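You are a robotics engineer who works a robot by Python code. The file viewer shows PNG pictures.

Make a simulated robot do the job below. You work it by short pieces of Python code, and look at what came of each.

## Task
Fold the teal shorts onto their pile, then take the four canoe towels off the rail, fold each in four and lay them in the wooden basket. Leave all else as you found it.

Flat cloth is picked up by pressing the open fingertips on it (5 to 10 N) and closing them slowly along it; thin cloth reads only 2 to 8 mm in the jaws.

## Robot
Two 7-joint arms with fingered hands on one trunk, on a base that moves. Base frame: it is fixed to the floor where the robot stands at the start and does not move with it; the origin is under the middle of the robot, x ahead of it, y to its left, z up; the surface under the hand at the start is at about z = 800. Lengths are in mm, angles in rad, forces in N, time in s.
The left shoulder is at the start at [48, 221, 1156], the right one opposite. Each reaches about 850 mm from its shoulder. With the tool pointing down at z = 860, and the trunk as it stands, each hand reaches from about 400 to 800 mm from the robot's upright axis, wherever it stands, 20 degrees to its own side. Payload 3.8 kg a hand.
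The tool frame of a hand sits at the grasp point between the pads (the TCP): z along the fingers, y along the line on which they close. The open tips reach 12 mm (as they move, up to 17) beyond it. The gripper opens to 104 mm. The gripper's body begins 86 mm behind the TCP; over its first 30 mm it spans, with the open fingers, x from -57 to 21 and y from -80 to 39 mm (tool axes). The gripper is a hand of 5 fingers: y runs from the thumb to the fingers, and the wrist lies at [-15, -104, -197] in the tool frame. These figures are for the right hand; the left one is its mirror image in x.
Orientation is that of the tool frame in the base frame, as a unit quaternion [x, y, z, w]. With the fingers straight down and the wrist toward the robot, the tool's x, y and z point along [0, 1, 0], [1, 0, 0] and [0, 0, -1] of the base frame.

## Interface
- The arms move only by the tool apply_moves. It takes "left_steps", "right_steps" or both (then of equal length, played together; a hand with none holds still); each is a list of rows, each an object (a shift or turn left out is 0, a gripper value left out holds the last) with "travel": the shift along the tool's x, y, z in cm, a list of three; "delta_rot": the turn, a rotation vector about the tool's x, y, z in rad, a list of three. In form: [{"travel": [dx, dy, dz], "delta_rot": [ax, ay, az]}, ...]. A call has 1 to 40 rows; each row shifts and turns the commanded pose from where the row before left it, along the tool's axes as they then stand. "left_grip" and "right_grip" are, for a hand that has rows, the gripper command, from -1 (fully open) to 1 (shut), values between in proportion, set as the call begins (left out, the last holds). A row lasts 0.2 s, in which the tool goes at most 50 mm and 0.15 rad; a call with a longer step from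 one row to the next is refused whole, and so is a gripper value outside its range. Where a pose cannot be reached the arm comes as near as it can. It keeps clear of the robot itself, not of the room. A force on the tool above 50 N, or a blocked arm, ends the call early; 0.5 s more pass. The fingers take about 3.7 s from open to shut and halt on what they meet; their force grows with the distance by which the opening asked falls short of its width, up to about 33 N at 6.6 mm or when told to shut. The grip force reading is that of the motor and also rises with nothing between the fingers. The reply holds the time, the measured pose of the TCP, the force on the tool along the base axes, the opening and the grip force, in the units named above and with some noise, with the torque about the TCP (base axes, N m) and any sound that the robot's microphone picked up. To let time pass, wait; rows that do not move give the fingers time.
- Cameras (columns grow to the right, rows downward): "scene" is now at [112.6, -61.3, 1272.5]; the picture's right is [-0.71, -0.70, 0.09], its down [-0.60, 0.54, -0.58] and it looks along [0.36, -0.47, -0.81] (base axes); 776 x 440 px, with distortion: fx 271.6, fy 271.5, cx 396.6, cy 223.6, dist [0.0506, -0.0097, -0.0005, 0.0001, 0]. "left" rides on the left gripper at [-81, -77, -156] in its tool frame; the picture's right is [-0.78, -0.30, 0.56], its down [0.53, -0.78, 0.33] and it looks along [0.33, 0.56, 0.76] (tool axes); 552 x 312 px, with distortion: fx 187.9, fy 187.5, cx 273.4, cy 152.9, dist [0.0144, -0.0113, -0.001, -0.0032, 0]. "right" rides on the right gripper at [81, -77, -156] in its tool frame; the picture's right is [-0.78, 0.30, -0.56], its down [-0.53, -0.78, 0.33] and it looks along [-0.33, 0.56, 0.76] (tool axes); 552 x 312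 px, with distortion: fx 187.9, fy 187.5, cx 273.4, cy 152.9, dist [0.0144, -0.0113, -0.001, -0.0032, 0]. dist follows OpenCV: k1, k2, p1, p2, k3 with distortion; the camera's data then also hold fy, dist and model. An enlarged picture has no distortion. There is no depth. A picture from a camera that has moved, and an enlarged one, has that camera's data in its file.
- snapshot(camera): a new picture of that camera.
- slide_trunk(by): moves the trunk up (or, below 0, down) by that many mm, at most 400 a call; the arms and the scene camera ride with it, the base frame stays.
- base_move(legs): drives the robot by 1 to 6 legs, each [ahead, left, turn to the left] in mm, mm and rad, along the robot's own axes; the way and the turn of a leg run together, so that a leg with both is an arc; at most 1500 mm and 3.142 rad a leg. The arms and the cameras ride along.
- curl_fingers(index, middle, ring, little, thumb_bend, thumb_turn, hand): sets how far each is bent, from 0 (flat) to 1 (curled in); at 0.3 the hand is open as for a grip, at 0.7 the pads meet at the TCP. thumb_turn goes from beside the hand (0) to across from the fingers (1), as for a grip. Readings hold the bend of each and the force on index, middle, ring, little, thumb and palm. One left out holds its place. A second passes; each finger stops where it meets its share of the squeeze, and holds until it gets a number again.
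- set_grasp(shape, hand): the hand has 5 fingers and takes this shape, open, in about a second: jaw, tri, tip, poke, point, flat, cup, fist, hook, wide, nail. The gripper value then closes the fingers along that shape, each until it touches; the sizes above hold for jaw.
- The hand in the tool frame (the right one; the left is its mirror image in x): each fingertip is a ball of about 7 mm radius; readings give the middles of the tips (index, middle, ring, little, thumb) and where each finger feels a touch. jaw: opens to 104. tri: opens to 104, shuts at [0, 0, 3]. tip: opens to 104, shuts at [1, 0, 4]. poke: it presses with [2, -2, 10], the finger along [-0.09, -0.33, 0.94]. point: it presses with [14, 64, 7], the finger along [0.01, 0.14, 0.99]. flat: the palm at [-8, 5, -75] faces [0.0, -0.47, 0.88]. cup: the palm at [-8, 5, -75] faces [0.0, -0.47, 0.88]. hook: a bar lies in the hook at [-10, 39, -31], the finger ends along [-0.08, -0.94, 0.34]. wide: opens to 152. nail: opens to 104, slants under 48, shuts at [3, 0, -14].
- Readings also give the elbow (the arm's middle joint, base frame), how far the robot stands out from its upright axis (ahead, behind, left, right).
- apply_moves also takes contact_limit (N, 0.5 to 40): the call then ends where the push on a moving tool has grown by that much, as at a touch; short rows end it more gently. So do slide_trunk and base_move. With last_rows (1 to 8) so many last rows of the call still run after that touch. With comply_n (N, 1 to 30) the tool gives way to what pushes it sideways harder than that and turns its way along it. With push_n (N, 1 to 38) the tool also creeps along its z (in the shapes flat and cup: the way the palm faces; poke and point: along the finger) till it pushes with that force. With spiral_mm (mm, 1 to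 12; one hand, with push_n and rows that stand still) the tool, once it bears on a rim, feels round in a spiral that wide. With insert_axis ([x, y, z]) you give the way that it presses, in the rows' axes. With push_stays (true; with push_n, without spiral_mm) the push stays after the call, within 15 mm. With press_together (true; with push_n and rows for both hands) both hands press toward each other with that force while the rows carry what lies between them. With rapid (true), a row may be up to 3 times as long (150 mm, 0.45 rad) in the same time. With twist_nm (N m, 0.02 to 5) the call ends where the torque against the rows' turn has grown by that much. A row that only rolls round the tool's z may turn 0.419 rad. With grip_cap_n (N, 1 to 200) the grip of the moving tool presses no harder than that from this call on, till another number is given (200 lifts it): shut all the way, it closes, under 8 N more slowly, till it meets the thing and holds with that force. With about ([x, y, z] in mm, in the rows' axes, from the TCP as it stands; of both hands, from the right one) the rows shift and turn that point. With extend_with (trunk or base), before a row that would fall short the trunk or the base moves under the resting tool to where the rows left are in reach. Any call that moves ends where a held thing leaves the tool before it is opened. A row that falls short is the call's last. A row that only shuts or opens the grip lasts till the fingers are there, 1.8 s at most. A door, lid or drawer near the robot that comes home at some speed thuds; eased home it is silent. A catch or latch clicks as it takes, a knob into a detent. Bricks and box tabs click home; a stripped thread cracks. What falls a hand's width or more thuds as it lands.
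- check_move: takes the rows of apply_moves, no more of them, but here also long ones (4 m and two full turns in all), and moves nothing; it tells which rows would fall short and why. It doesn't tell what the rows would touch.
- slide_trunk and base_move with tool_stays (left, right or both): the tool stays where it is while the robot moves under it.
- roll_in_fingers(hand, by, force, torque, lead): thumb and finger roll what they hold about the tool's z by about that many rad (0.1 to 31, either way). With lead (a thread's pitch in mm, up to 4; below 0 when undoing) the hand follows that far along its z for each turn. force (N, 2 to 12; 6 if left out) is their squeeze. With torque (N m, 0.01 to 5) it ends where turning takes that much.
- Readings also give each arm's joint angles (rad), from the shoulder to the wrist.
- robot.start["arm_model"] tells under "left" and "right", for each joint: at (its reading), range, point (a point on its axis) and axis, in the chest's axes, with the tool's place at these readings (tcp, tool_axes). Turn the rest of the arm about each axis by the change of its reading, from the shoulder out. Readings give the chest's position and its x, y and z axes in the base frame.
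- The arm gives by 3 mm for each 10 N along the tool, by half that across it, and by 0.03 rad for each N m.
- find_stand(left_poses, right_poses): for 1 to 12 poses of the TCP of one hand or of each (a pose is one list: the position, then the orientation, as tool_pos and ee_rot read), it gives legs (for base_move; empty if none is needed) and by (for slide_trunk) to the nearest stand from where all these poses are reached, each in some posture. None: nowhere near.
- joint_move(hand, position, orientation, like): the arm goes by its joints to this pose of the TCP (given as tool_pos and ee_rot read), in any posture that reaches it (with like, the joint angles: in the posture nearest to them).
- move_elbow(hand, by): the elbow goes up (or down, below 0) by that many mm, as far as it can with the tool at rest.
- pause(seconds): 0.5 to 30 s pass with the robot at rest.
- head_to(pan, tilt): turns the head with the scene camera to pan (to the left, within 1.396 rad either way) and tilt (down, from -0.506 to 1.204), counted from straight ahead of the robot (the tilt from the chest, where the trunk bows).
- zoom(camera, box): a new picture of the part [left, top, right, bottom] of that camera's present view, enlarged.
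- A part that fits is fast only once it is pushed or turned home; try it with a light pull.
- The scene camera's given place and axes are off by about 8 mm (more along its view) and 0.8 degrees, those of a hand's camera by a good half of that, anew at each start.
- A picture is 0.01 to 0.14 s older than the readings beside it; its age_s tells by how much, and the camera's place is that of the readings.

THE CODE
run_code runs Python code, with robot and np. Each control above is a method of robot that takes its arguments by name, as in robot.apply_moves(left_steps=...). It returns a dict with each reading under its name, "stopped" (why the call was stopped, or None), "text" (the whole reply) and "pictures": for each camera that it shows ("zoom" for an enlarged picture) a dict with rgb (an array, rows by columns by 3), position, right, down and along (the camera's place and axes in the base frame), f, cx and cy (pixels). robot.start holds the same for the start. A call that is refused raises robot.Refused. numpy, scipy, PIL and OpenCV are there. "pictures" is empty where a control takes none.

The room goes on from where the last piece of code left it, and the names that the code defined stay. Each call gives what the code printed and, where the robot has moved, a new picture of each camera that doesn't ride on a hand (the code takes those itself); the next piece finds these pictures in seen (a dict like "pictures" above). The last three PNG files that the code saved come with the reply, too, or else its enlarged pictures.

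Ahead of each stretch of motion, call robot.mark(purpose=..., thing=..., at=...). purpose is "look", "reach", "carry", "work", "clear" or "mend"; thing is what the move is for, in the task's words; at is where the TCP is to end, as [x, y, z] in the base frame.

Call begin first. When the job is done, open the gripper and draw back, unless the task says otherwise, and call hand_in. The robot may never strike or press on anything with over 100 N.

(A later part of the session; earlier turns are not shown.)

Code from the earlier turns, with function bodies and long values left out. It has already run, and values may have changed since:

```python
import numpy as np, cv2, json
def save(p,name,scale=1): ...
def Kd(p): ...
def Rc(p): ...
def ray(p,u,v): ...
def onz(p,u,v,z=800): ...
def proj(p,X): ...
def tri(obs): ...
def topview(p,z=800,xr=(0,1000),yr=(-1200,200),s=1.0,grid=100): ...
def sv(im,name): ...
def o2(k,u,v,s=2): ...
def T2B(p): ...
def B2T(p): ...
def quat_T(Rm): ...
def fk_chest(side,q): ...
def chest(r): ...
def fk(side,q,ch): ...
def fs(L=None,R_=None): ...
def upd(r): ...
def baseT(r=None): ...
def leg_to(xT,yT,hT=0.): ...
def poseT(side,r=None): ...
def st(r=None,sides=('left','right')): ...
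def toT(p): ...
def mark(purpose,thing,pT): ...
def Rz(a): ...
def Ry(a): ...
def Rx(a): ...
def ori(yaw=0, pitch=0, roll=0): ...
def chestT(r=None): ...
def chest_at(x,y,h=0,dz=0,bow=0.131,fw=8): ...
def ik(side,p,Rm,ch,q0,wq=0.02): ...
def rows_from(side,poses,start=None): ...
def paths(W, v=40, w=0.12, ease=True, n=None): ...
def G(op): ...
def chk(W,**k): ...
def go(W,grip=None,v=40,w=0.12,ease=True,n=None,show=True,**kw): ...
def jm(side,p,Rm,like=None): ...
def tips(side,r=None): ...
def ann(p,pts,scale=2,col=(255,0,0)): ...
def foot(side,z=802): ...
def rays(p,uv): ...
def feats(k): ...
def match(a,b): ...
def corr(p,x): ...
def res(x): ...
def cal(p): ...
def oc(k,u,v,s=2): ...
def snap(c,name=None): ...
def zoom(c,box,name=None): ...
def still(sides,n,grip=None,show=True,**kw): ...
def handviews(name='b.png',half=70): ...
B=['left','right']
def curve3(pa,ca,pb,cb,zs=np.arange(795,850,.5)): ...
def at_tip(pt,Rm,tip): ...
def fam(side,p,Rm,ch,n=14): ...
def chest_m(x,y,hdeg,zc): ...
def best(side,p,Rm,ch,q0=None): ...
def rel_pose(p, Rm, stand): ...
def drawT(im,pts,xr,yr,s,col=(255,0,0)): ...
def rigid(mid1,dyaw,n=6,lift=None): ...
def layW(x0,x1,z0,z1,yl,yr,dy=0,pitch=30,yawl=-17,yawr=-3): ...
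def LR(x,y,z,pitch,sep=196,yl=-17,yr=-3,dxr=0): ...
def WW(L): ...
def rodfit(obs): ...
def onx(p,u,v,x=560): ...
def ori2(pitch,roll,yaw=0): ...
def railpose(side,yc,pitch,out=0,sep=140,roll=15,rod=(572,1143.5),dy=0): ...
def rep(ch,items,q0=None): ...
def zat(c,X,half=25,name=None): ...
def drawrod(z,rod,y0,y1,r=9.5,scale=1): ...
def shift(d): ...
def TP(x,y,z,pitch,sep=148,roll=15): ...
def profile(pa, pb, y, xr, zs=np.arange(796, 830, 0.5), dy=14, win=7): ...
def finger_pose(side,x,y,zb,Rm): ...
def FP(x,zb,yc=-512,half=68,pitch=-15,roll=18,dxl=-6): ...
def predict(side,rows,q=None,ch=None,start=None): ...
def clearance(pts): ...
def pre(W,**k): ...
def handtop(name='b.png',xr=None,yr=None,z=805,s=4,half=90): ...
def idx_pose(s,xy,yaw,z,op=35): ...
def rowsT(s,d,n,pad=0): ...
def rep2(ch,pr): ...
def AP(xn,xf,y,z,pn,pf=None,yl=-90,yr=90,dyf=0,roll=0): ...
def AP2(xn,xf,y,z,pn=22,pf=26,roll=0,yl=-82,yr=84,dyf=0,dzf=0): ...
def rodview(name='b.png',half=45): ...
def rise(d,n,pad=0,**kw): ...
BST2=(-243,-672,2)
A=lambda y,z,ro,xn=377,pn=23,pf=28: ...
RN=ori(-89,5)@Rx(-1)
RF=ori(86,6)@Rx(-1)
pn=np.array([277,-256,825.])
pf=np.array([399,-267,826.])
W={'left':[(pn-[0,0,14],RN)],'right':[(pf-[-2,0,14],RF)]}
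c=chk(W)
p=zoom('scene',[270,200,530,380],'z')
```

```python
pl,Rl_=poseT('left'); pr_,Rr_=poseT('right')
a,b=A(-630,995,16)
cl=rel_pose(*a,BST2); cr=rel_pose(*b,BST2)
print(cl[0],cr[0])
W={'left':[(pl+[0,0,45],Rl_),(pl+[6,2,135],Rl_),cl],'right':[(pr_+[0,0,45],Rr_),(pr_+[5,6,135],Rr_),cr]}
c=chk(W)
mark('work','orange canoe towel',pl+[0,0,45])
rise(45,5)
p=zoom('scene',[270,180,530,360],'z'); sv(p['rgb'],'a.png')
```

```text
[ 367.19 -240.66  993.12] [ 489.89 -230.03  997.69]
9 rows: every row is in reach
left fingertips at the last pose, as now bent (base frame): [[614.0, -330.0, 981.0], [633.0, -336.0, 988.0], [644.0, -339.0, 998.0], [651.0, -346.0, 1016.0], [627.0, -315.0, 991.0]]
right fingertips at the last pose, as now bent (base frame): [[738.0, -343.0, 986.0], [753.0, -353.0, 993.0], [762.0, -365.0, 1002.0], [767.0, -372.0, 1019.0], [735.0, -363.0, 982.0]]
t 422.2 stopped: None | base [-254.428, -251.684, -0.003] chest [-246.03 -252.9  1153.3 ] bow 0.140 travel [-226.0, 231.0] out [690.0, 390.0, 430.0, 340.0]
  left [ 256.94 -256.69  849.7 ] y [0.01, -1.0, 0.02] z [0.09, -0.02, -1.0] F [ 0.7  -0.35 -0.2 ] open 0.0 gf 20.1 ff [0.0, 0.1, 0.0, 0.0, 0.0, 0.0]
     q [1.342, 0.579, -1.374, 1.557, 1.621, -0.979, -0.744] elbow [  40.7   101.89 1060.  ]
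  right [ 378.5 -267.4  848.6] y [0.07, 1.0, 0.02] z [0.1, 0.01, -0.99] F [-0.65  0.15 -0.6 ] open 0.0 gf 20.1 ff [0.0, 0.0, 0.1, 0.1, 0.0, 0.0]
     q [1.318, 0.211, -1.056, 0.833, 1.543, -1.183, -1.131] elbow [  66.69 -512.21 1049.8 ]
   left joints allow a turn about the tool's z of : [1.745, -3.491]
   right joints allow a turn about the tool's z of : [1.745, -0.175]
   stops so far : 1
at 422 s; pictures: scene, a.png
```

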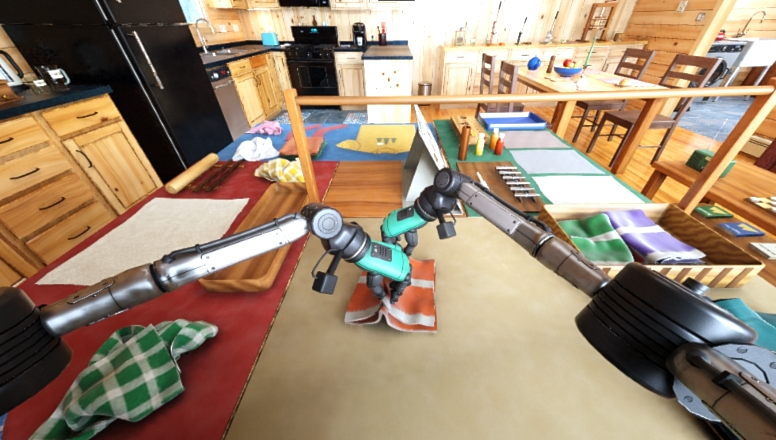

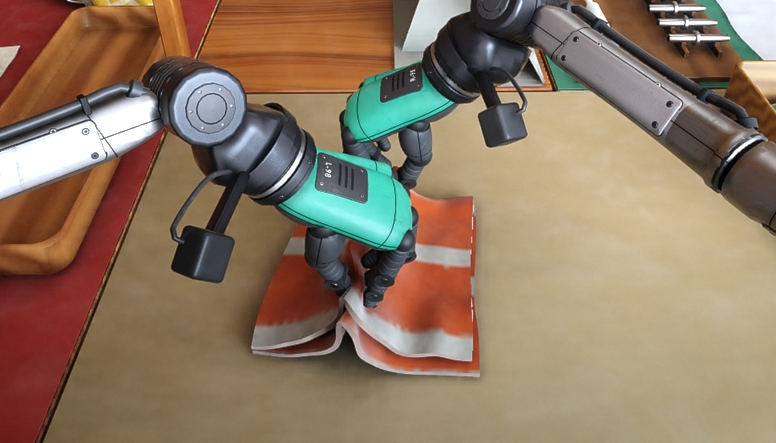

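```python
pl,Rl_=poseT('left'); pr_,Rr_=poseT('right')
W={'left':[(pl+[3,0,50],Rl_),(pl+[14,2,102],Rl_),cl],'right':[(pr_+[3,1,52],Rr_),(pr_+[14,6,104],Rr_),cr]}
c=chk(W)
if 'every row is in reach' in c['text']:
    mark('carry','orange canoe towel',cl[0])
    go(W,grip=1.0,v=26,w=0.1)
p=zoom('scene',[270,130,530,330],'z'); sv(p['rgb'],'a.png')
handviews('b.png',half=100)
```

```text
8 rows: every row is in reach
left fingertips at the last pose, as now bent (base frame): [[612.0, -331.0, 986.0], [630.0, -336.0, 993.0], [642.0, -340.0, 1003.0], [649.0, -346.0, 1021.0], [625.0, -315.0, 996.0]]
right fingertips at the last pose, as now bent (base frame): [[738.0, -341.0, 992.0], [754.0, -353.0, 1000.0], [762.0, -363.0, 1008.0], [767.0, -370.0, 1025.0], [735.0, -361.0, 988.0]]
t 425.0 stopped: None | base [-254.428, -251.684, -0.003] chest [-246.05 -252.8  1153.4 ] bow 0.140 travel [-226.0, 231.0] out [790.0, 390.0, 380.0, 320.0]
  left [ 367.12 -240.79  993.1 ] y [0.06, -0.97, -0.23] z [0.39, 0.23, -0.89] F [ 1.02  0.03 -0.2 ] open 0.0 gf 20.1 ff [0.0, 0.0, 0.0, 0.1, 0.1, 0.0]
     q [1.686, 0.396, -1.386, 1.312, 1.468, -1.178, -0.78] elbow [  76.15   52.79 1146.9 ]
  right [ 489.95 -229.74  998.2 ] y [0.16, 0.93, 0.33] z [0.48, 0.22, -0.85] F [-1.19 -0.18 -0.4 ] open 0.0 gf 20.3 ff [0.0, 0.1, 0.0, 0.0, 0.1, 0.0]
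     q [1.473, 0.087, -0.867, 0.639, 1.567, -0.89, -1.285] elbow [  81.72 -479.1  1097.9 ]
   left joints allow a turn about the tool's z of : [0.873, -2.618]
   right joints allow a turn about the tool's z of : [0.349, 0.0]
   stops so far : 1
at 426 s; pictures: scene, a.png, b.png
```

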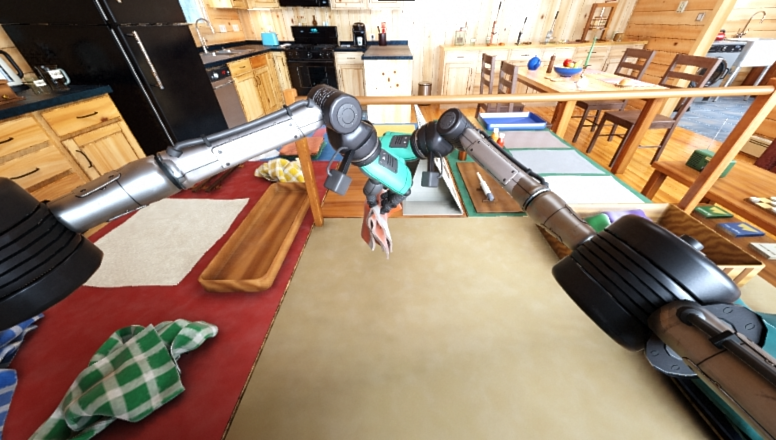

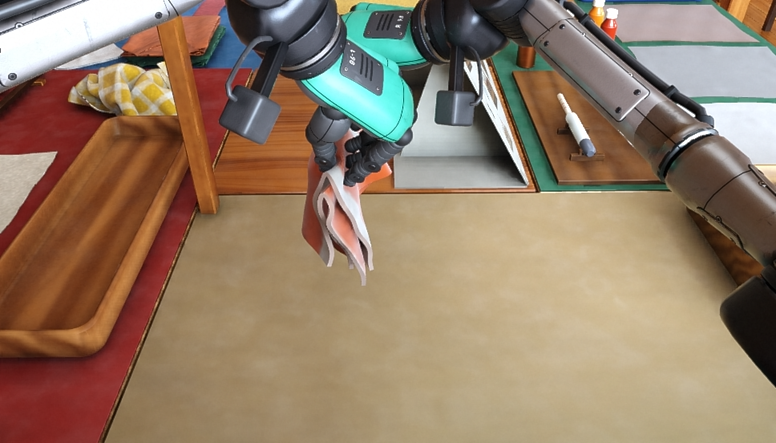

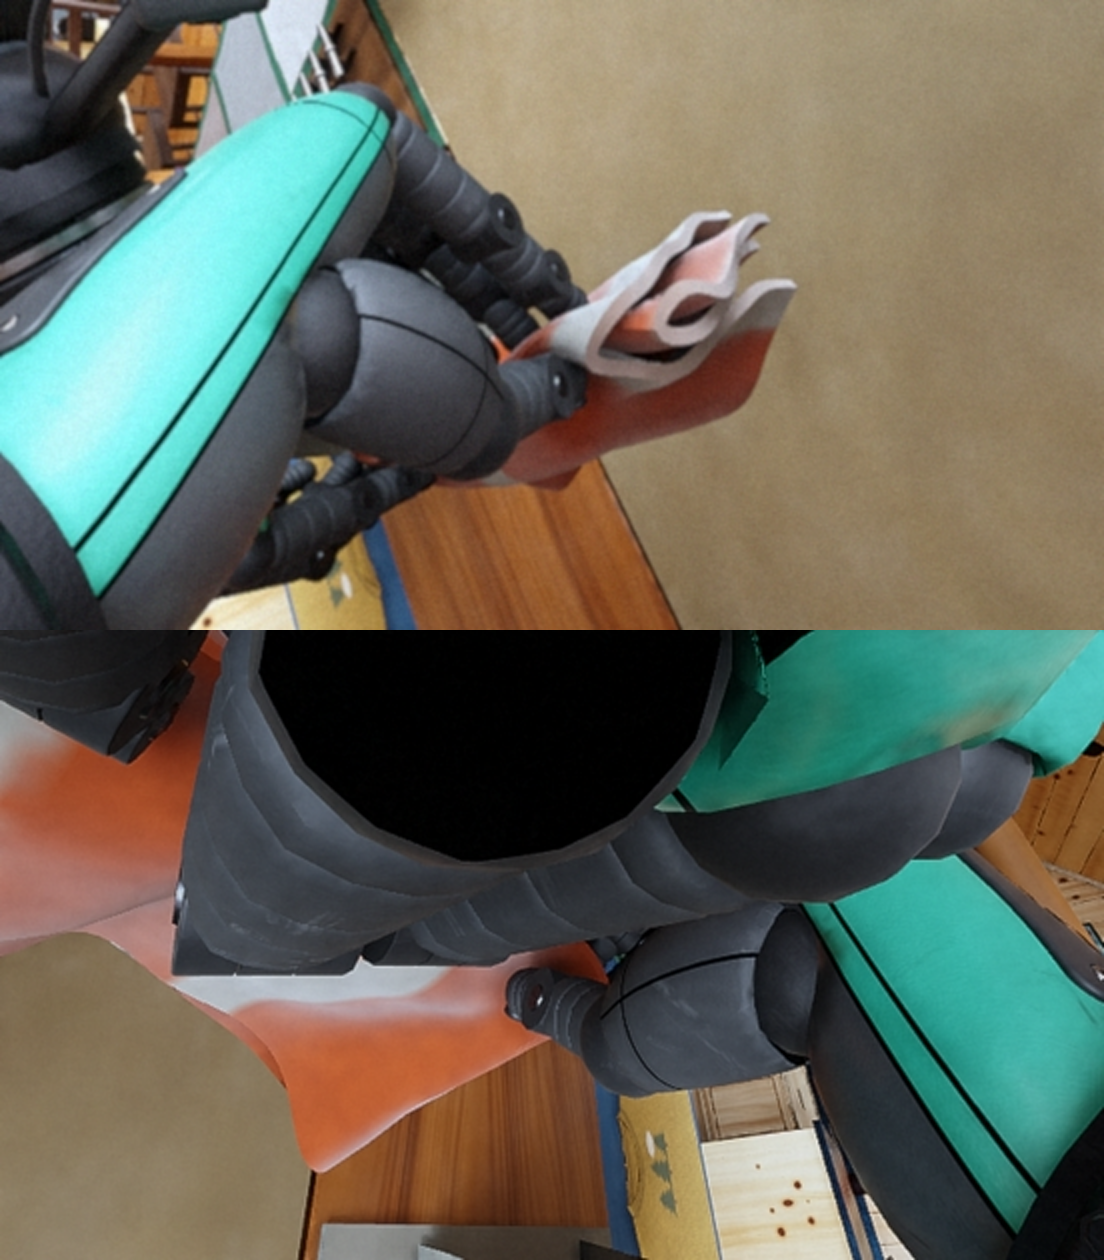

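```python
mark('carry','orange canoe towel',a[0])
upd(robot.base_move(legs=[leg_to(BST2[0],BST2[1],np.radians(BST2[2]))])); st()
p=zoom('scene',[290,110,530,290],'z'); sv(p['rgb'],'a.png')
handviews('b.png',half=110)
```

```text
t 428.6 stopped: None | base [-244.551, -668.45, 0.038] chest [-234.54 -668.67 1153.5 ] bow 0.140 travel [-226.0, 230.0] out [790.0, 390.0, 380.0, 350.0]
  left [ 377.59 -628.56  992.5 ] y [0.1, -0.97, -0.23] z [0.39, 0.25, -0.88] F [ 0.75 -0.13 -0.2 ] open 0.0 gf 19.6 ff [0.0, 0.0, 0.1, 0.1, 0.0, 0.0]
     q [1.686, 0.4, -1.388, 1.319, 1.461, -1.175, -0.777] elbow [  72.87 -349.49 1146.9 ]
  right [ 499.47 -612.59  997.3 ] y [0.12, 0.94, 0.33] z [0.47, 0.24, -0.85] F [-0.71 -0.47 -0.3 ] open 0.0 gf 20.0 ff [0.0, 0.0, 0.0, 0.0, 0.0, 0.0]
     q [1.471, 0.089, -0.867, 0.641, 1.567, -0.89, -1.285] elbow [ 101.97 -881.   1097.1 ]
   stops so far : 1
at 429 s; pictures: scene, a.png, b.png
```

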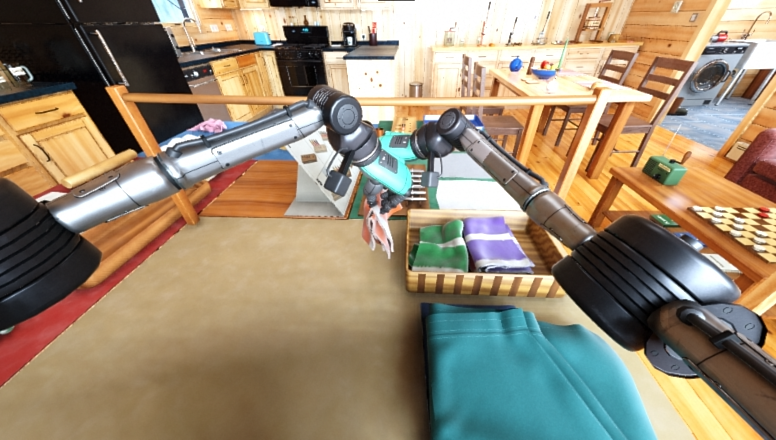

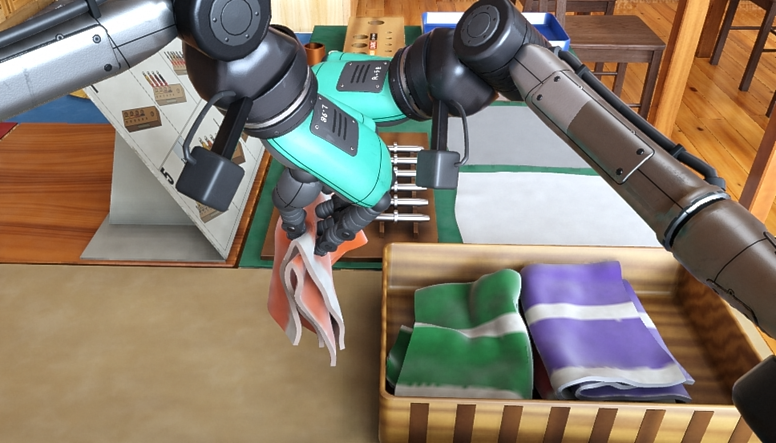

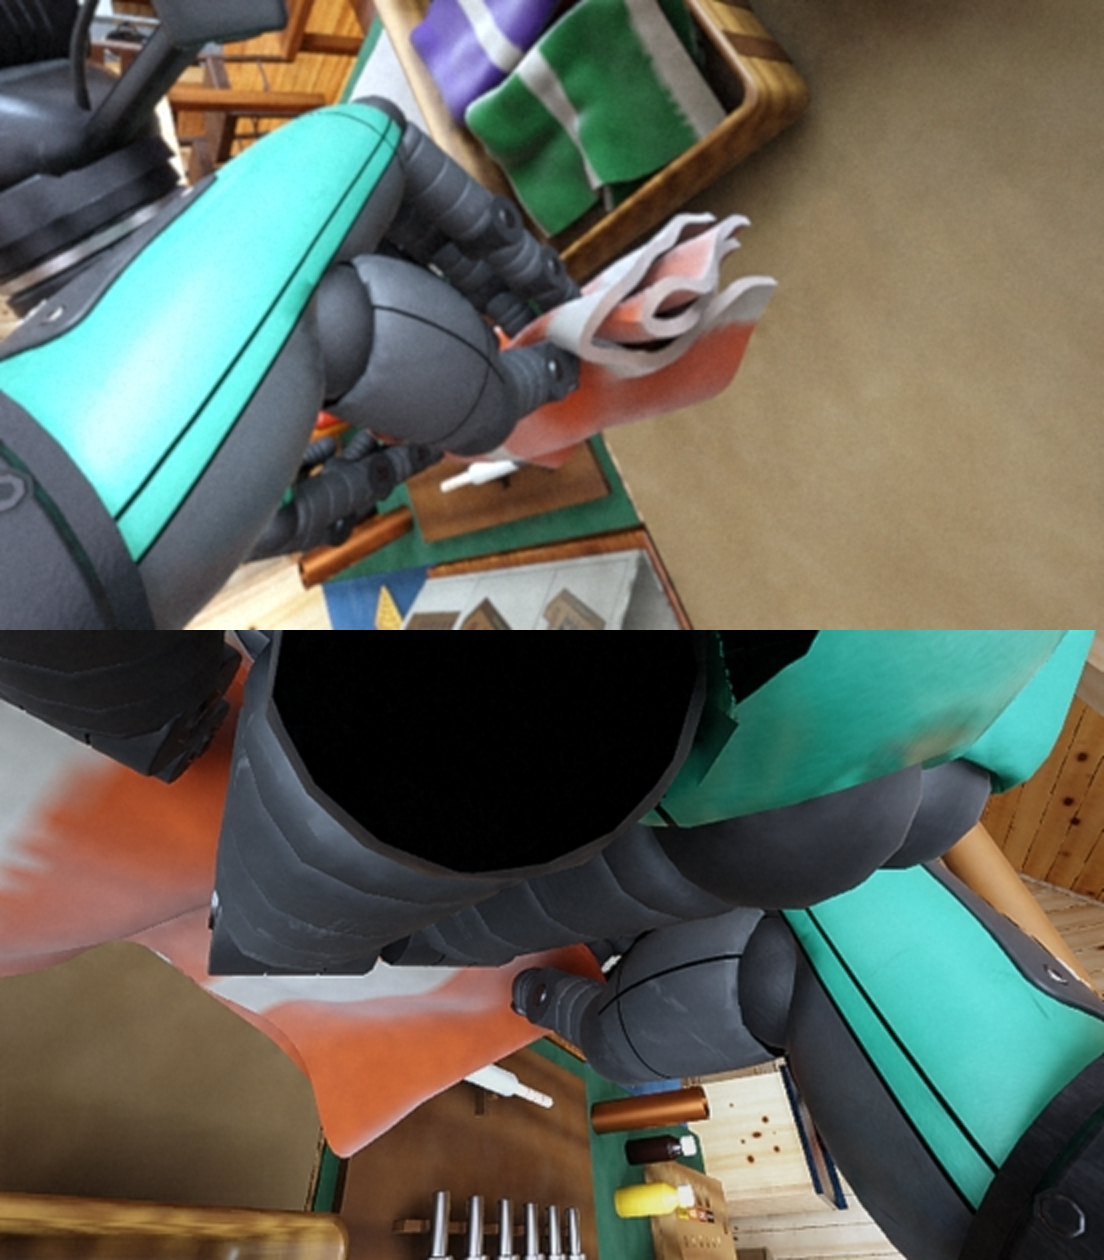

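```python
ps=zat('scene',[440,-630,920],half=50,name='s'); pr=zat('right',[510,-650,900],half=80,name='r'); pl=zat('left',[400,-630,900],half=70,name='l')
sv(ps['rgb'],'a.png'); sv(np.vstack([pr['rgb'],pl['rgb']]),'b.png'); print(ps['rgb'].shape,pr['rgb'].shape)
```

```text
(443, 776, 3) (315, 552, 3)
at 429 s; pictures: a.png, b.png
```

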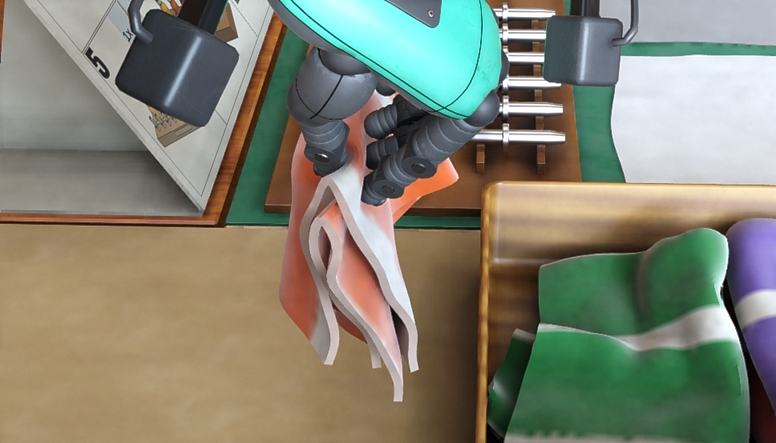

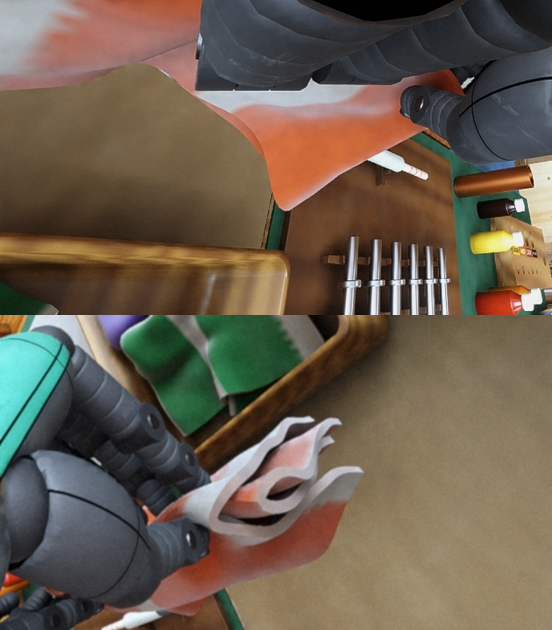

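```python
def T_(obs):
    X,e=tri(obs); 
    return np.round(X,1),np.round(e,1)
print('far right corner',T_([(ps,457,178),(pr,286,210)]))
print('near outer right',T_([(ps,413,371),(pl,312,421-315)]))
print('near inner right',T_([(ps,398,400),(pl,340,423-315)]))
print('near inner left',T_([(ps,377,367),(pl,333,441-315)]))
print('near outer left',T_([(ps,329,364),(pl,362,470-315)]))
for uv in [(480,400),(490,400),(482,220),(560,183),(560,192)]:
    print(uv,np.round(onz(ps,*uv,865),1))
sv(topview(zoom('scene',[380,180,600,310],'q'),z=845,xr=(300,600),yr=(-1040,-620),s=2,grid=50),'a.png')
```

```text
far right corner (array([ 514.5, -663.5,  901.6]), array([1.7, 1.7]))
near outer right (array([ 370.9, -646.2,  878.9]), array([1.6, 1.6]))
near inner right (array([ 363.3, -638.5,  865.3]), array([1.3, 1.3]))
near inner left (array([ 360.6, -628.6,  890. ]), array([1., 1.]))
near outer left (array([ 349.1, -606.9,  902.1]), array([1.3, 1.3]))
(480, 400) [ 363.6 -679.1  865. ]
(490, 400) [ 363.7 -684.2  865. ]
(482, 220) [ 521.5 -680.2  865. ]
(560, 183) [ 563.4 -730.3  865. ]
(560, 192) [ 553.2 -729.8  865. ]
at 429 s; pictures: a.png
```

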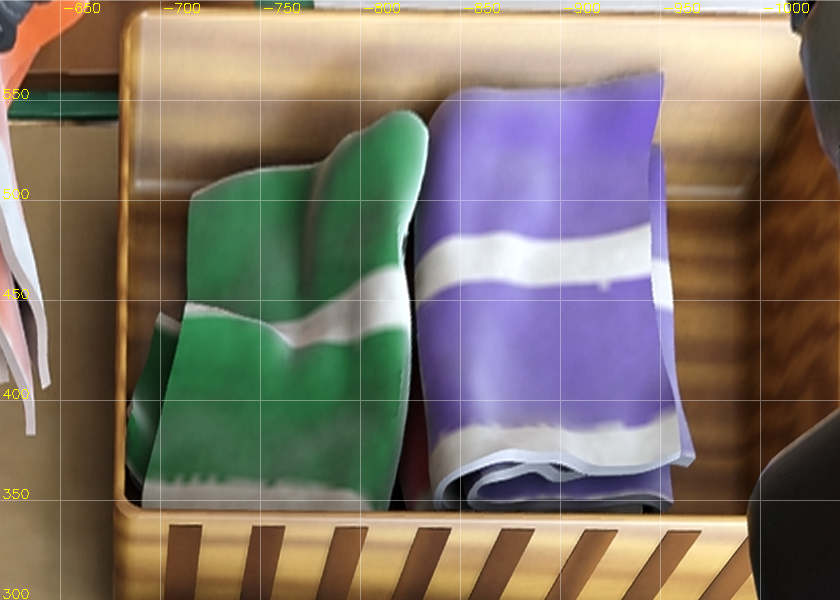

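```python
L=[A(-630,952,21),A(-685,926,24),A(-745,899,22),A(-780,892,16)]
c=chk(WW(L))
if 'every row is in reach' in c['text']:
    mark('carry','orange canoe towel',L[-1][0][0])
    go(WW(L),grip=1.0,v=20,w=0.1)
ps=zat('scene',[440,-750,880],half=55,name='s'); sv(ps['rgb'],'a.png')
handviews('b.png',half=110)
```

```text
7 rows: every row is in reach
left fingertips at the last pose, as now bent (base frame): [[497.0, -867.0, 885.0], [515.0, -872.0, 891.0], [527.0, -875.0, 901.0], [534.0, -882.0, 919.0], [509.0, -851.0, 894.0]]
right fingertips at the last pose, as now bent (base frame): [[622.0, -872.0, 888.0], [640.0, -884.0, 897.0], [647.0, -894.0, 905.0], [652.0, -901.0, 922.0], [621.0, -893.0, 886.0]]
t 432.6 stopped: None | base [-244.482, -668.742, 0.038] chest [-234.37 -670.68 1152.7 ] bow 0.141 travel [-226.0, 230.0] out [780.0, 390.0, 350.0, 370.0]
  left [ 377.32 -789.78  890.  ] y [0.1, -0.97, -0.24] z [0.39, 0.26, -0.89] F [ 1.11 -0.36 -0.1 ] open 0.0 gf 20.3 ff [0.0, 0.1, 0.0, 0.1, 0.0, 0.1]
     q [1.559, -0.101, -1.477, 0.866, 1.304, -1.005, -0.714] elbow [  82.58 -496.36 1106.  ]
  right [ 500.06 -774.02  894.8 ] y [0.12, 0.93, 0.34] z [0.47, 0.25, -0.85] F [-0.88 -0.21 -0.3 ] open 0.0 gf 20.5 ff [0.0, 0.0, 0.0, 0.0, 0.0, 0.0]
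     q [1.244, 0.323, -0.667, 0.665, 1.672, -1.0, -1.644] elbow [  79.46 -954.9  1040.9 ]
   left joints allow a turn about the tool's z of : [0.349, -1.92]
   right joints allow a turn about the tool's z of : [0.524, -0.175]
   stops so far : 1
at 433 s; pictures: scene, a.png, b.png
```

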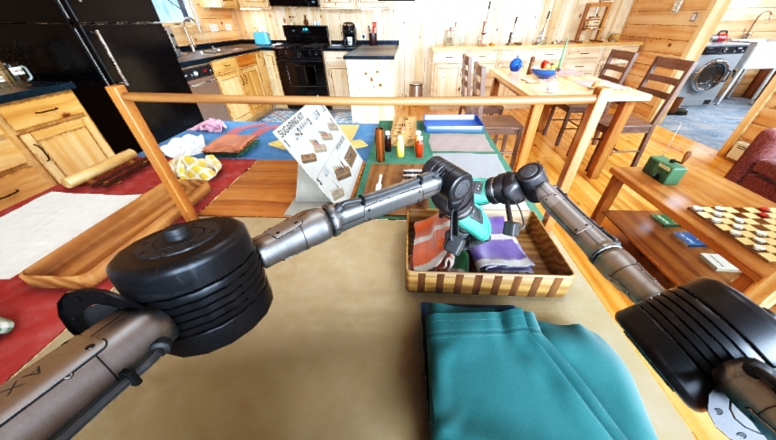

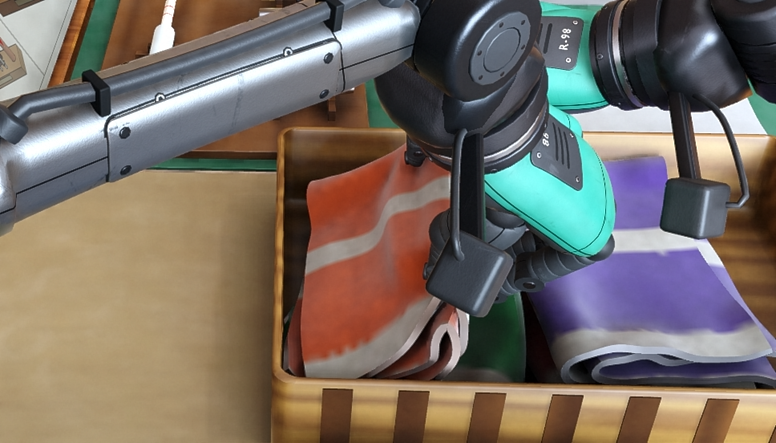

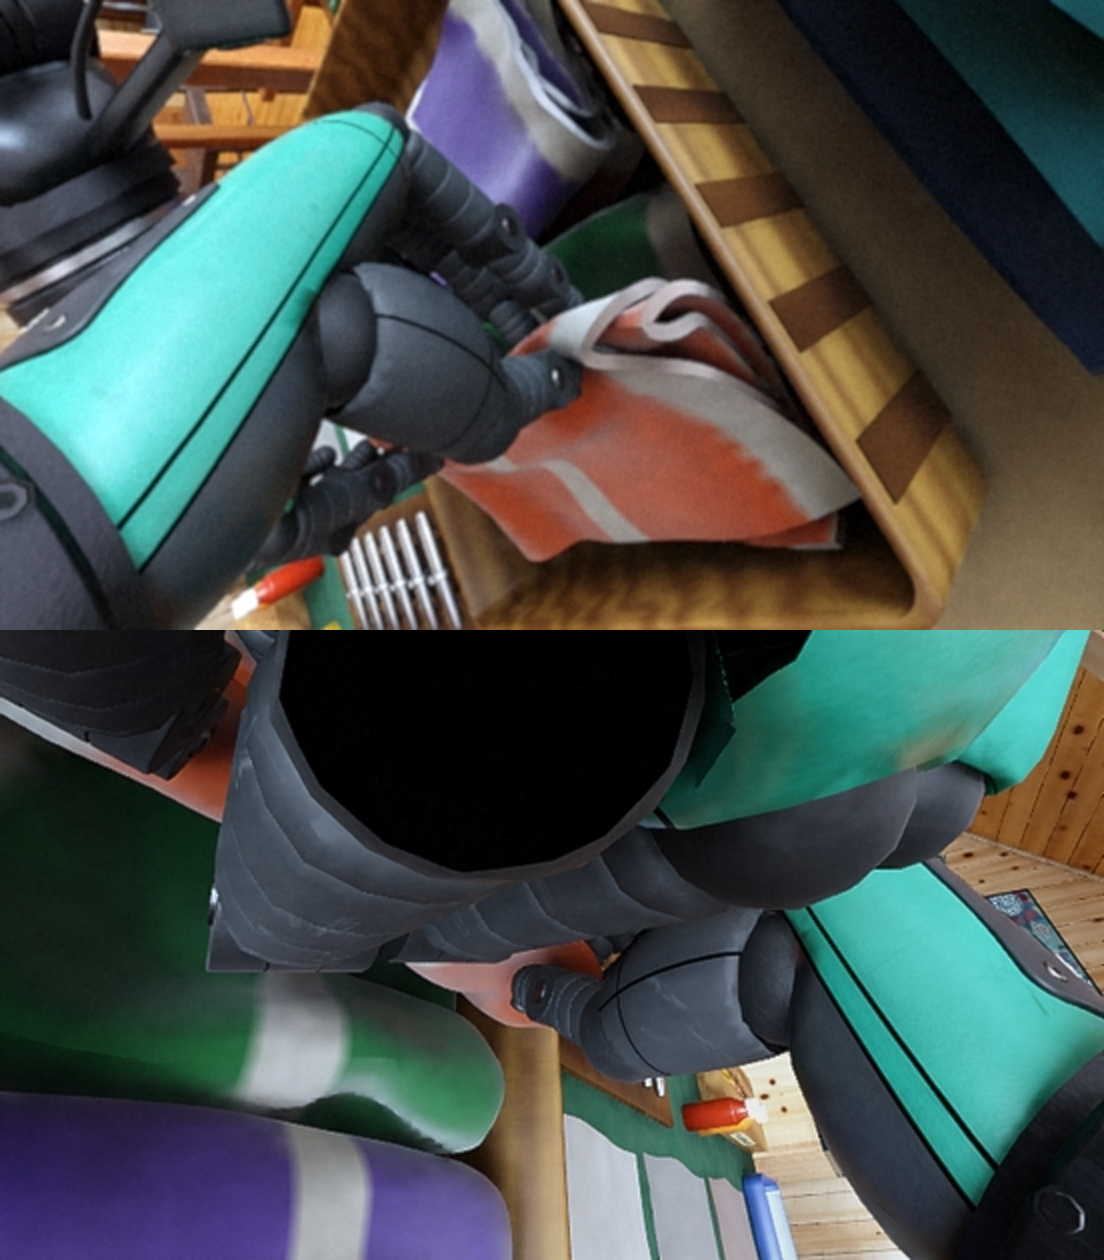

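```python
L=[A(-792,881,13),AP2(377,499,-800,868,23,28,9,yl=-84,yr=82,dzf=4)]
c=chk(WW(L))
if 'every row is in reach' in c['text']:
    mark('carry','orange canoe towel',L[-1][0][0])
    go(WW(L),grip=1.0,v=10,w=0.06)
ps=zat('scene',[440,-750,880],half=55,name='s'); sv(ps['rgb'],'a.png')
handviews('b.png',half=110); print(tips('left'),tips('right'))
```

```text
3 rows: every row is in reach
left fingertips at the last pose, as now bent (base frame): [[493.0, -885.0, 862.0], [512.0, -890.0, 868.0], [523.0, -891.0, 879.0], [531.0, -896.0, 896.0], [505.0, -868.0, 869.0]]
right fingertips at the last pose, as now bent (base frame): [[617.0, -891.0, 867.0], [636.0, -901.0, 876.0], [643.0, -911.0, 885.0], [649.0, -916.0, 903.0], [617.0, -912.0, 867.0]]
t 434.1 stopped: None | base [-244.482, -668.742, 0.038] chest [-234.69 -670.65 1153.2 ] bow 0.140 travel [-226.0, 230.0] out [780.0, 390.0, 350.0, 370.0]
  left [ 377.01 -807.32  867.5 ] y [0.1, -0.99, -0.11] z [0.39, 0.14, -0.91] F [ 1.53  0.05 -0.1 ] open 0.0 gf 19.6 ff [0.1, 0.0, 0.0, 0.0, 0.1, 0.0]
     q [1.48, -0.082, -1.447, 0.878, 1.304, -0.878, -0.728] elbow [  79.91 -489.8  1084.9 ]
  right [ 499.67 -792.5   874.1 ] y [0.12, 0.97, 0.21] z [0.47, 0.13, -0.87] F [-1.55  0.05 -0.1 ] open 0.0 gf 19.6 ff [0.0, 0.0, 0.0, 0.0, 0.1, 0.1]
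     q [1.274, 0.34, -0.777, 0.644, 1.639, -0.988, -1.642] elbow [  80.72 -956.76 1047.9 ]
   left joints allow a turn about the tool's z of : [0.349, -1.92]
   right joints allow a turn about the tool's z of : [0.698, -0.175]
   stops so far : 1
[[ 371.86 -807.88  861.88]
 [ 391.15 -807.85  868.25]
 [ 403.06 -807.05  878.37]
 [ 410.85 -809.49  896.44]
 [ 380.22 -788.6   868.42]] [[ 497.03 -785.62  867.79]
 [ 515.61 -791.94  875.64]
 [ 524.2  -797.33  886.29]
 [ 531.03 -801.68  902.57]
 [ 499.02 -805.41  867.06]]
at 434 s; pictures: scene, a.png, b.png
```

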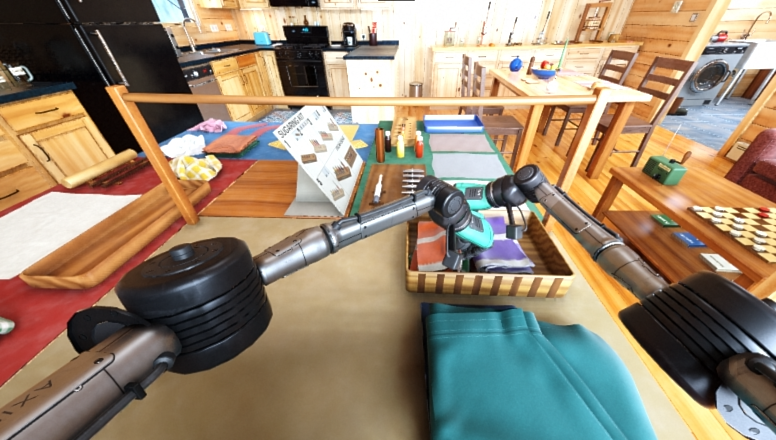

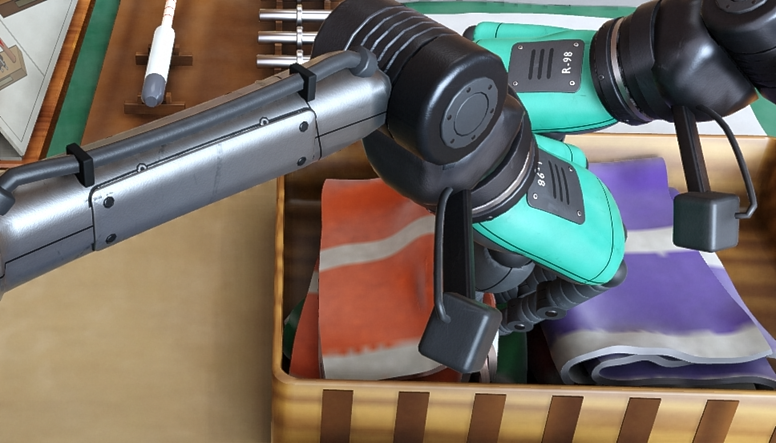

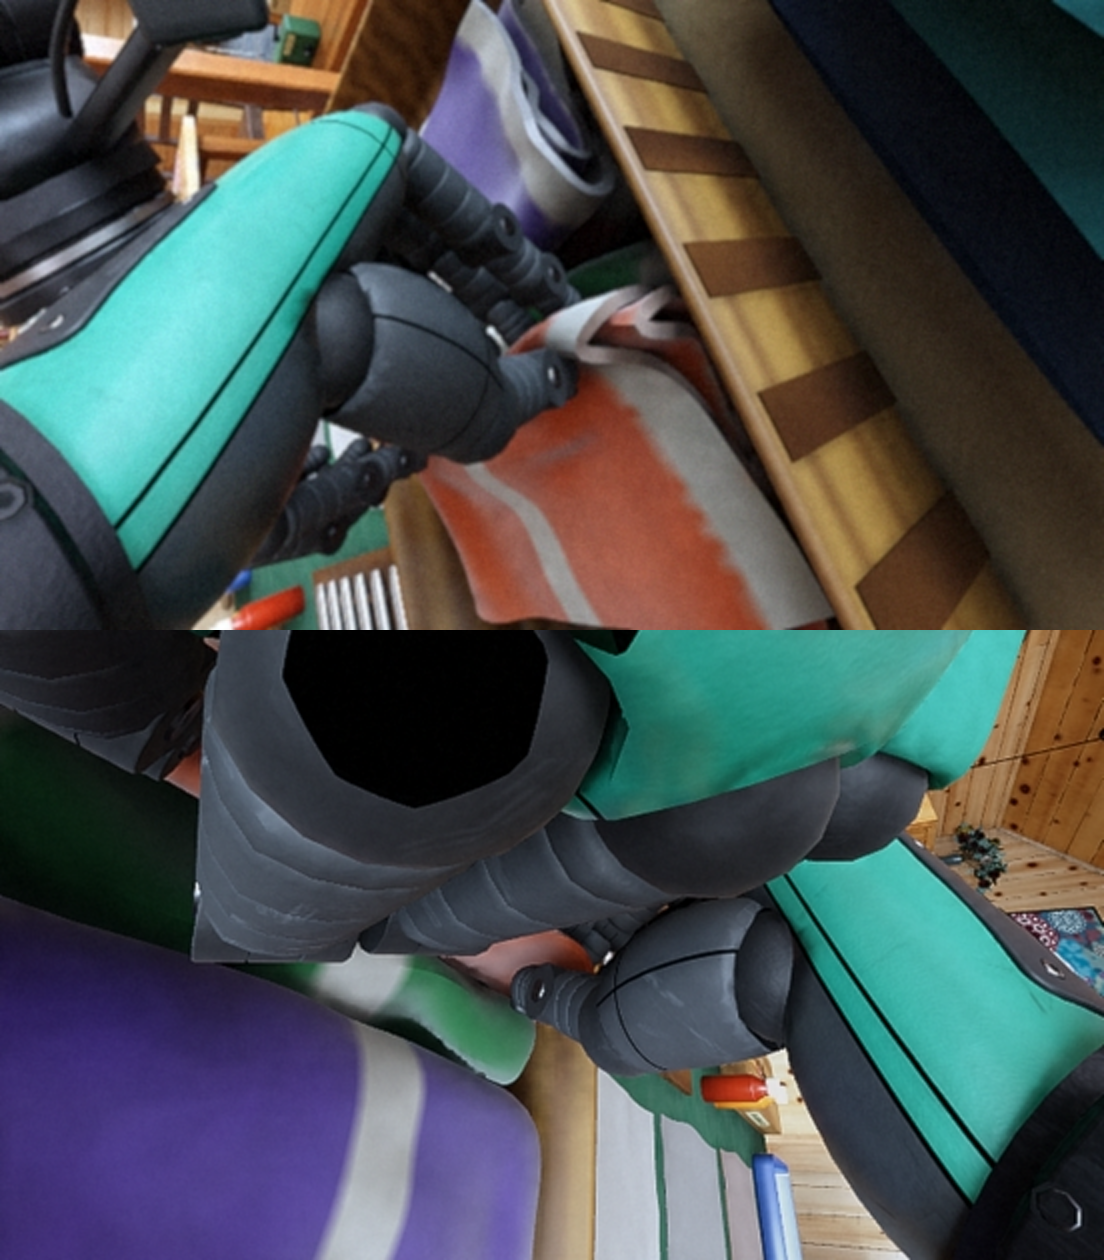

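```python
L=[AP2(377,499,-806,878,23,28,7,yl=-84,yr=82,dzf=4)]
mark('clear','orange canoe towel',L[-1][0][0])
go(WW(L),grip=G(30),n=5,ease=False)
L=[AP2(375,499,-808,905,23,28,5,yl=-84,yr=82,dzf=4),AP2(371,495,-802,935,23,28,4,yl=-84,yr=82,dzf=4)]
mark('clear','orange canoe towel',L[-1][0][0])
go(WW(L),grip=G(40),v=16,w=0.06)
ps=zat('scene',[440,-750,880],half=55,name='s'); sv(ps['rgb'],'a.png')
handviews('b.png',half=110)
```

```text
t 435.9 stopped: None | base [-244.459, -668.84, 0.038] chest [-234.49 -670.61 1153.2 ] bow 0.141 travel [-226.0, 230.0] out [790.0, 390.0, 350.0, 380.0]
  left [ 378.52 -813.74  877.9 ] y [0.09, -0.99, -0.08] z [0.39, 0.11, -0.91] F [ 0.07 -0.29  0.2 ] open 30.0 gf 0.2 ff [0.0, 0.0, 0.0, 0.1, 0.0, 0.0]
     q [1.484, -0.086, -1.422, 0.873, 1.319, -0.873, -0.737] elbow [  80.1  -490.58 1087.  ]
  right [ 499.93 -797.99  883.6 ] y [0.13, 0.97, 0.19] z [0.47, 0.11, -0.88] F [-0.17 -0.14 -0.3 ] open 30.8 gf 0.1 ff [0.0, 0.0, 0.0, 0.1, 0.0, 0.0]
     q [1.285, 0.363, -0.794, 0.689, 1.609, -0.995, -1.59] elbow [  80.02 -962.99 1051.2 ]
   left joints allow a turn about the tool's z of : [0.349, -1.92]
   right joints allow a turn about the tool's z of : [0.698, -0.175]
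   stops so far : 1
t 437.4 stopped: None | base [-244.482, -668.742, 0.038] chest [-234.63 -670.44 1153.6 ] bow 0.140 travel [-226.0, 230.0] out [780.0, 390.0, 350.0, 390.0]
  left [ 371.81 -810.08  934.8 ] y [0.09, -1.0, -0.03] z [0.39, 0.06, -0.92] F [ 0.14 -0.17  0.2 ] open 39.1 gf 0.0 ff [0.1, 0.0, 0.1, 0.0, 0.1, 0.1]
     q [1.593, 0.009, -1.454, 1.025, 1.419, -0.883, -0.656] elbow [  87.11 -463.56 1117.  ]
  right [ 496.05 -794.58  939.7 ] y [0.12, 0.98, 0.14] z [0.47, 0.06, -0.88] F [ 0.07 -0.29 -0.6 ] open 39.1 gf 0.1 ff [0.0, 0.0, 0.1, 0.0, 0.0, 0.0]
     q [1.351, 0.41, -0.831, 0.82, 1.534, -1.059, -1.428] elbow [  82.22 -975.83 1070.1 ]
   left joints allow a turn about the tool's z of : [0.524, -2.094]
   right joints allow a turn about the tool's z of : [0.698, -0.349]
   stops so far : 1
at 437 s; pictures: scene, a.png, b.png
```

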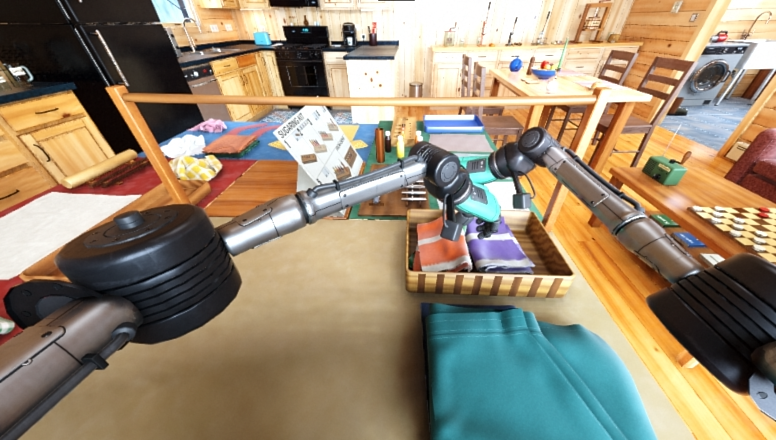

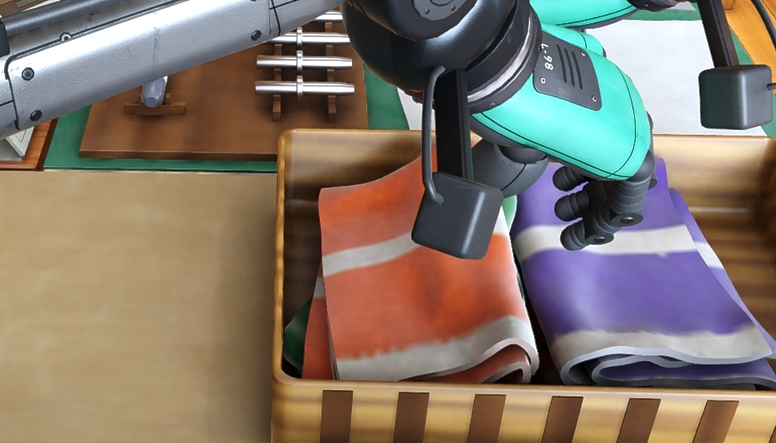

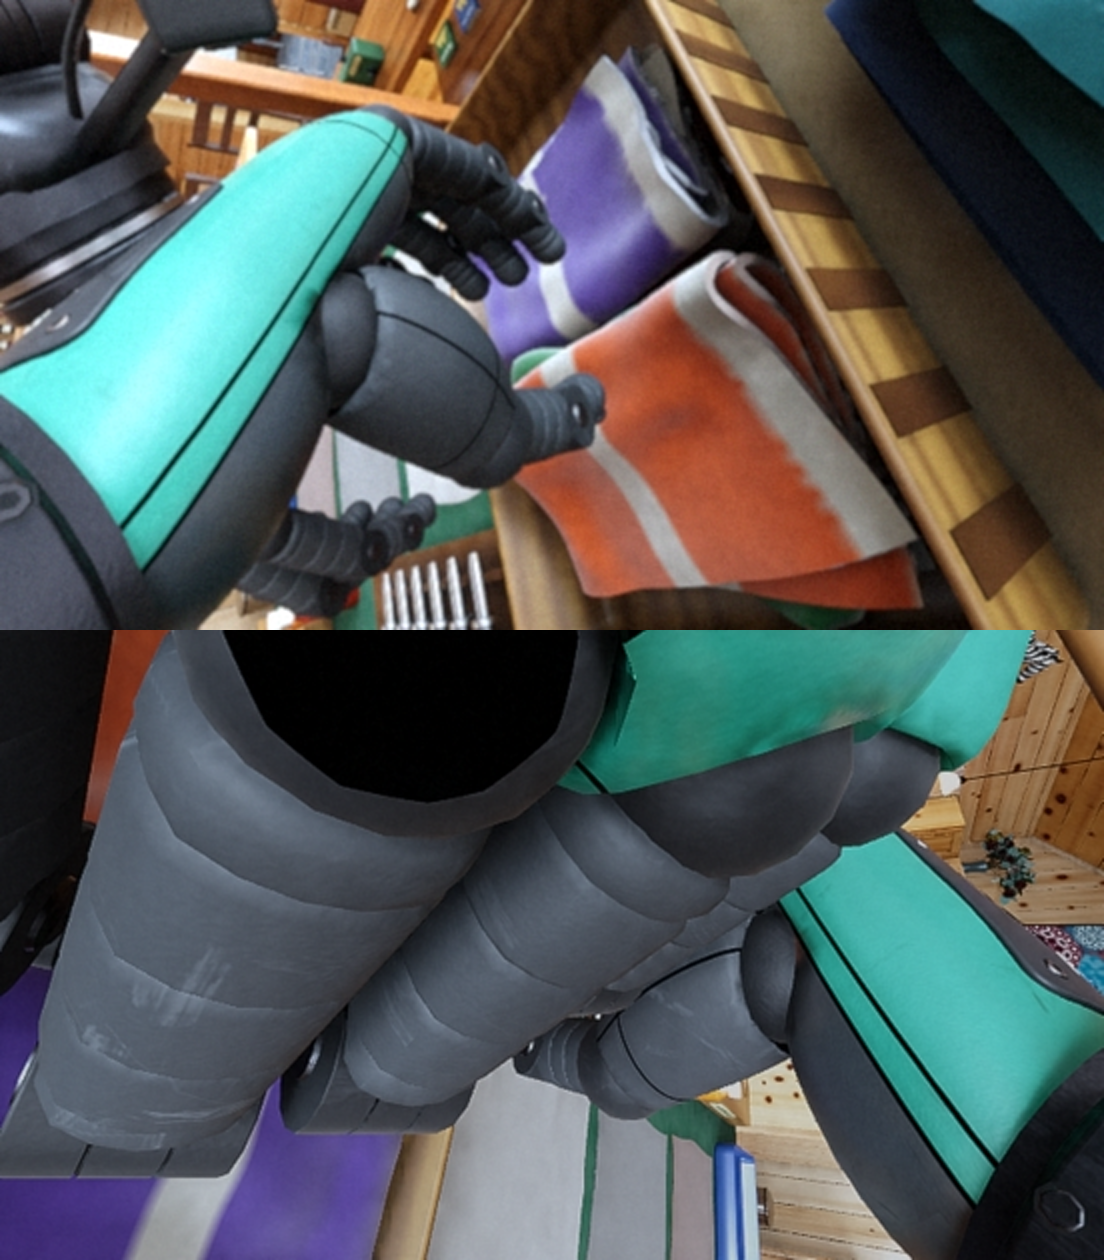

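```python
W={'left':[([358,-745,965],ori(-76,23,2)),([335,-640,1005],ori(-52,23))],'right':[([480,-800,975],ori(74,28,2)),([415,-850,1015],ori(48,28))]}
c=chk(W)
if 'every row is in reach' in c['text']:
    mark('clear','wooden basket',[335,-640,1005])
    go(W,grip=G(60),v=30,w=0.12)
ps=zat('scene',[440,-830,850],half=55,name='s'); sv(ps['rgb'],'a.png')
ims=[]
for s in B:
    p=zat(s,[440,-800,850],half=100,name='z'+s); ims.append(cv2.resize(p['rgb'],None,fx=1.8,fy=1.8,interpolation=cv2.INTER_CUBIC))
sv(np.vstack(ims),'b.png')
```

```text
7 rows: every row is in reach
left fingertips at the last pose, as now bent (base frame): [[501.0, -741.0, 1006.0], [515.0, -733.0, 1011.0], [528.0, -727.0, 1020.0], [537.0, -720.0, 1036.0], [485.0, -689.0, 995.0]]
right fingertips at the last pose, as now bent (base frame): [[544.0, -915.0, 1018.0], [553.0, -928.0, 1024.0], [559.0, -942.0, 1033.0], [562.0, -950.0, 1050.0], [506.0, -952.0, 1004.0]]
t 439.4 stopped: None | base [-244.482, -668.742, 0.038] chest [-234.75 -670.36 1153.7 ] bow 0.140 travel [-226.0, 230.0] out [710.0, 390.0, 460.0, 520.0]
  left [ 334.95 -639.9  1005.  ] y [0.57, -0.78, 0.24] z [0.39, -0.0, -0.92] F [ 0.02 -0.1   0.8 ] open 60.4 gf 0.1 ff [0.0, 0.1, 0.1, 0.1, 0.0, 0.1]
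     q [1.597, 0.693, -1.388, 1.829, 1.03, -0.876, 0.227] elbow [  31.72 -275.23 1125.8 ]
  right [ 414.2  -849.33 1015.7 ] y [0.59, 0.74, 0.31] z [0.47, -0.01, -0.88] F [ 0.11 -0.49 -0.5 ] open 60.0 gf 0.0 ff [0.0, 0.1, 0.1, 0.1, 0.0, 0.1]
     q [1.171, 0.906, -0.813, 1.679, 1.166, -0.883, -0.316] elbow [    0.85 -1098.77  1064.3 ]
   left joints allow a turn about the tool's z of : [2.967, -2.793]
   right joints allow a turn about the tool's z of : [4.014, -2.618]
   stops so far : 1
at 439 s; pictures: scene, a.png, b.png
```

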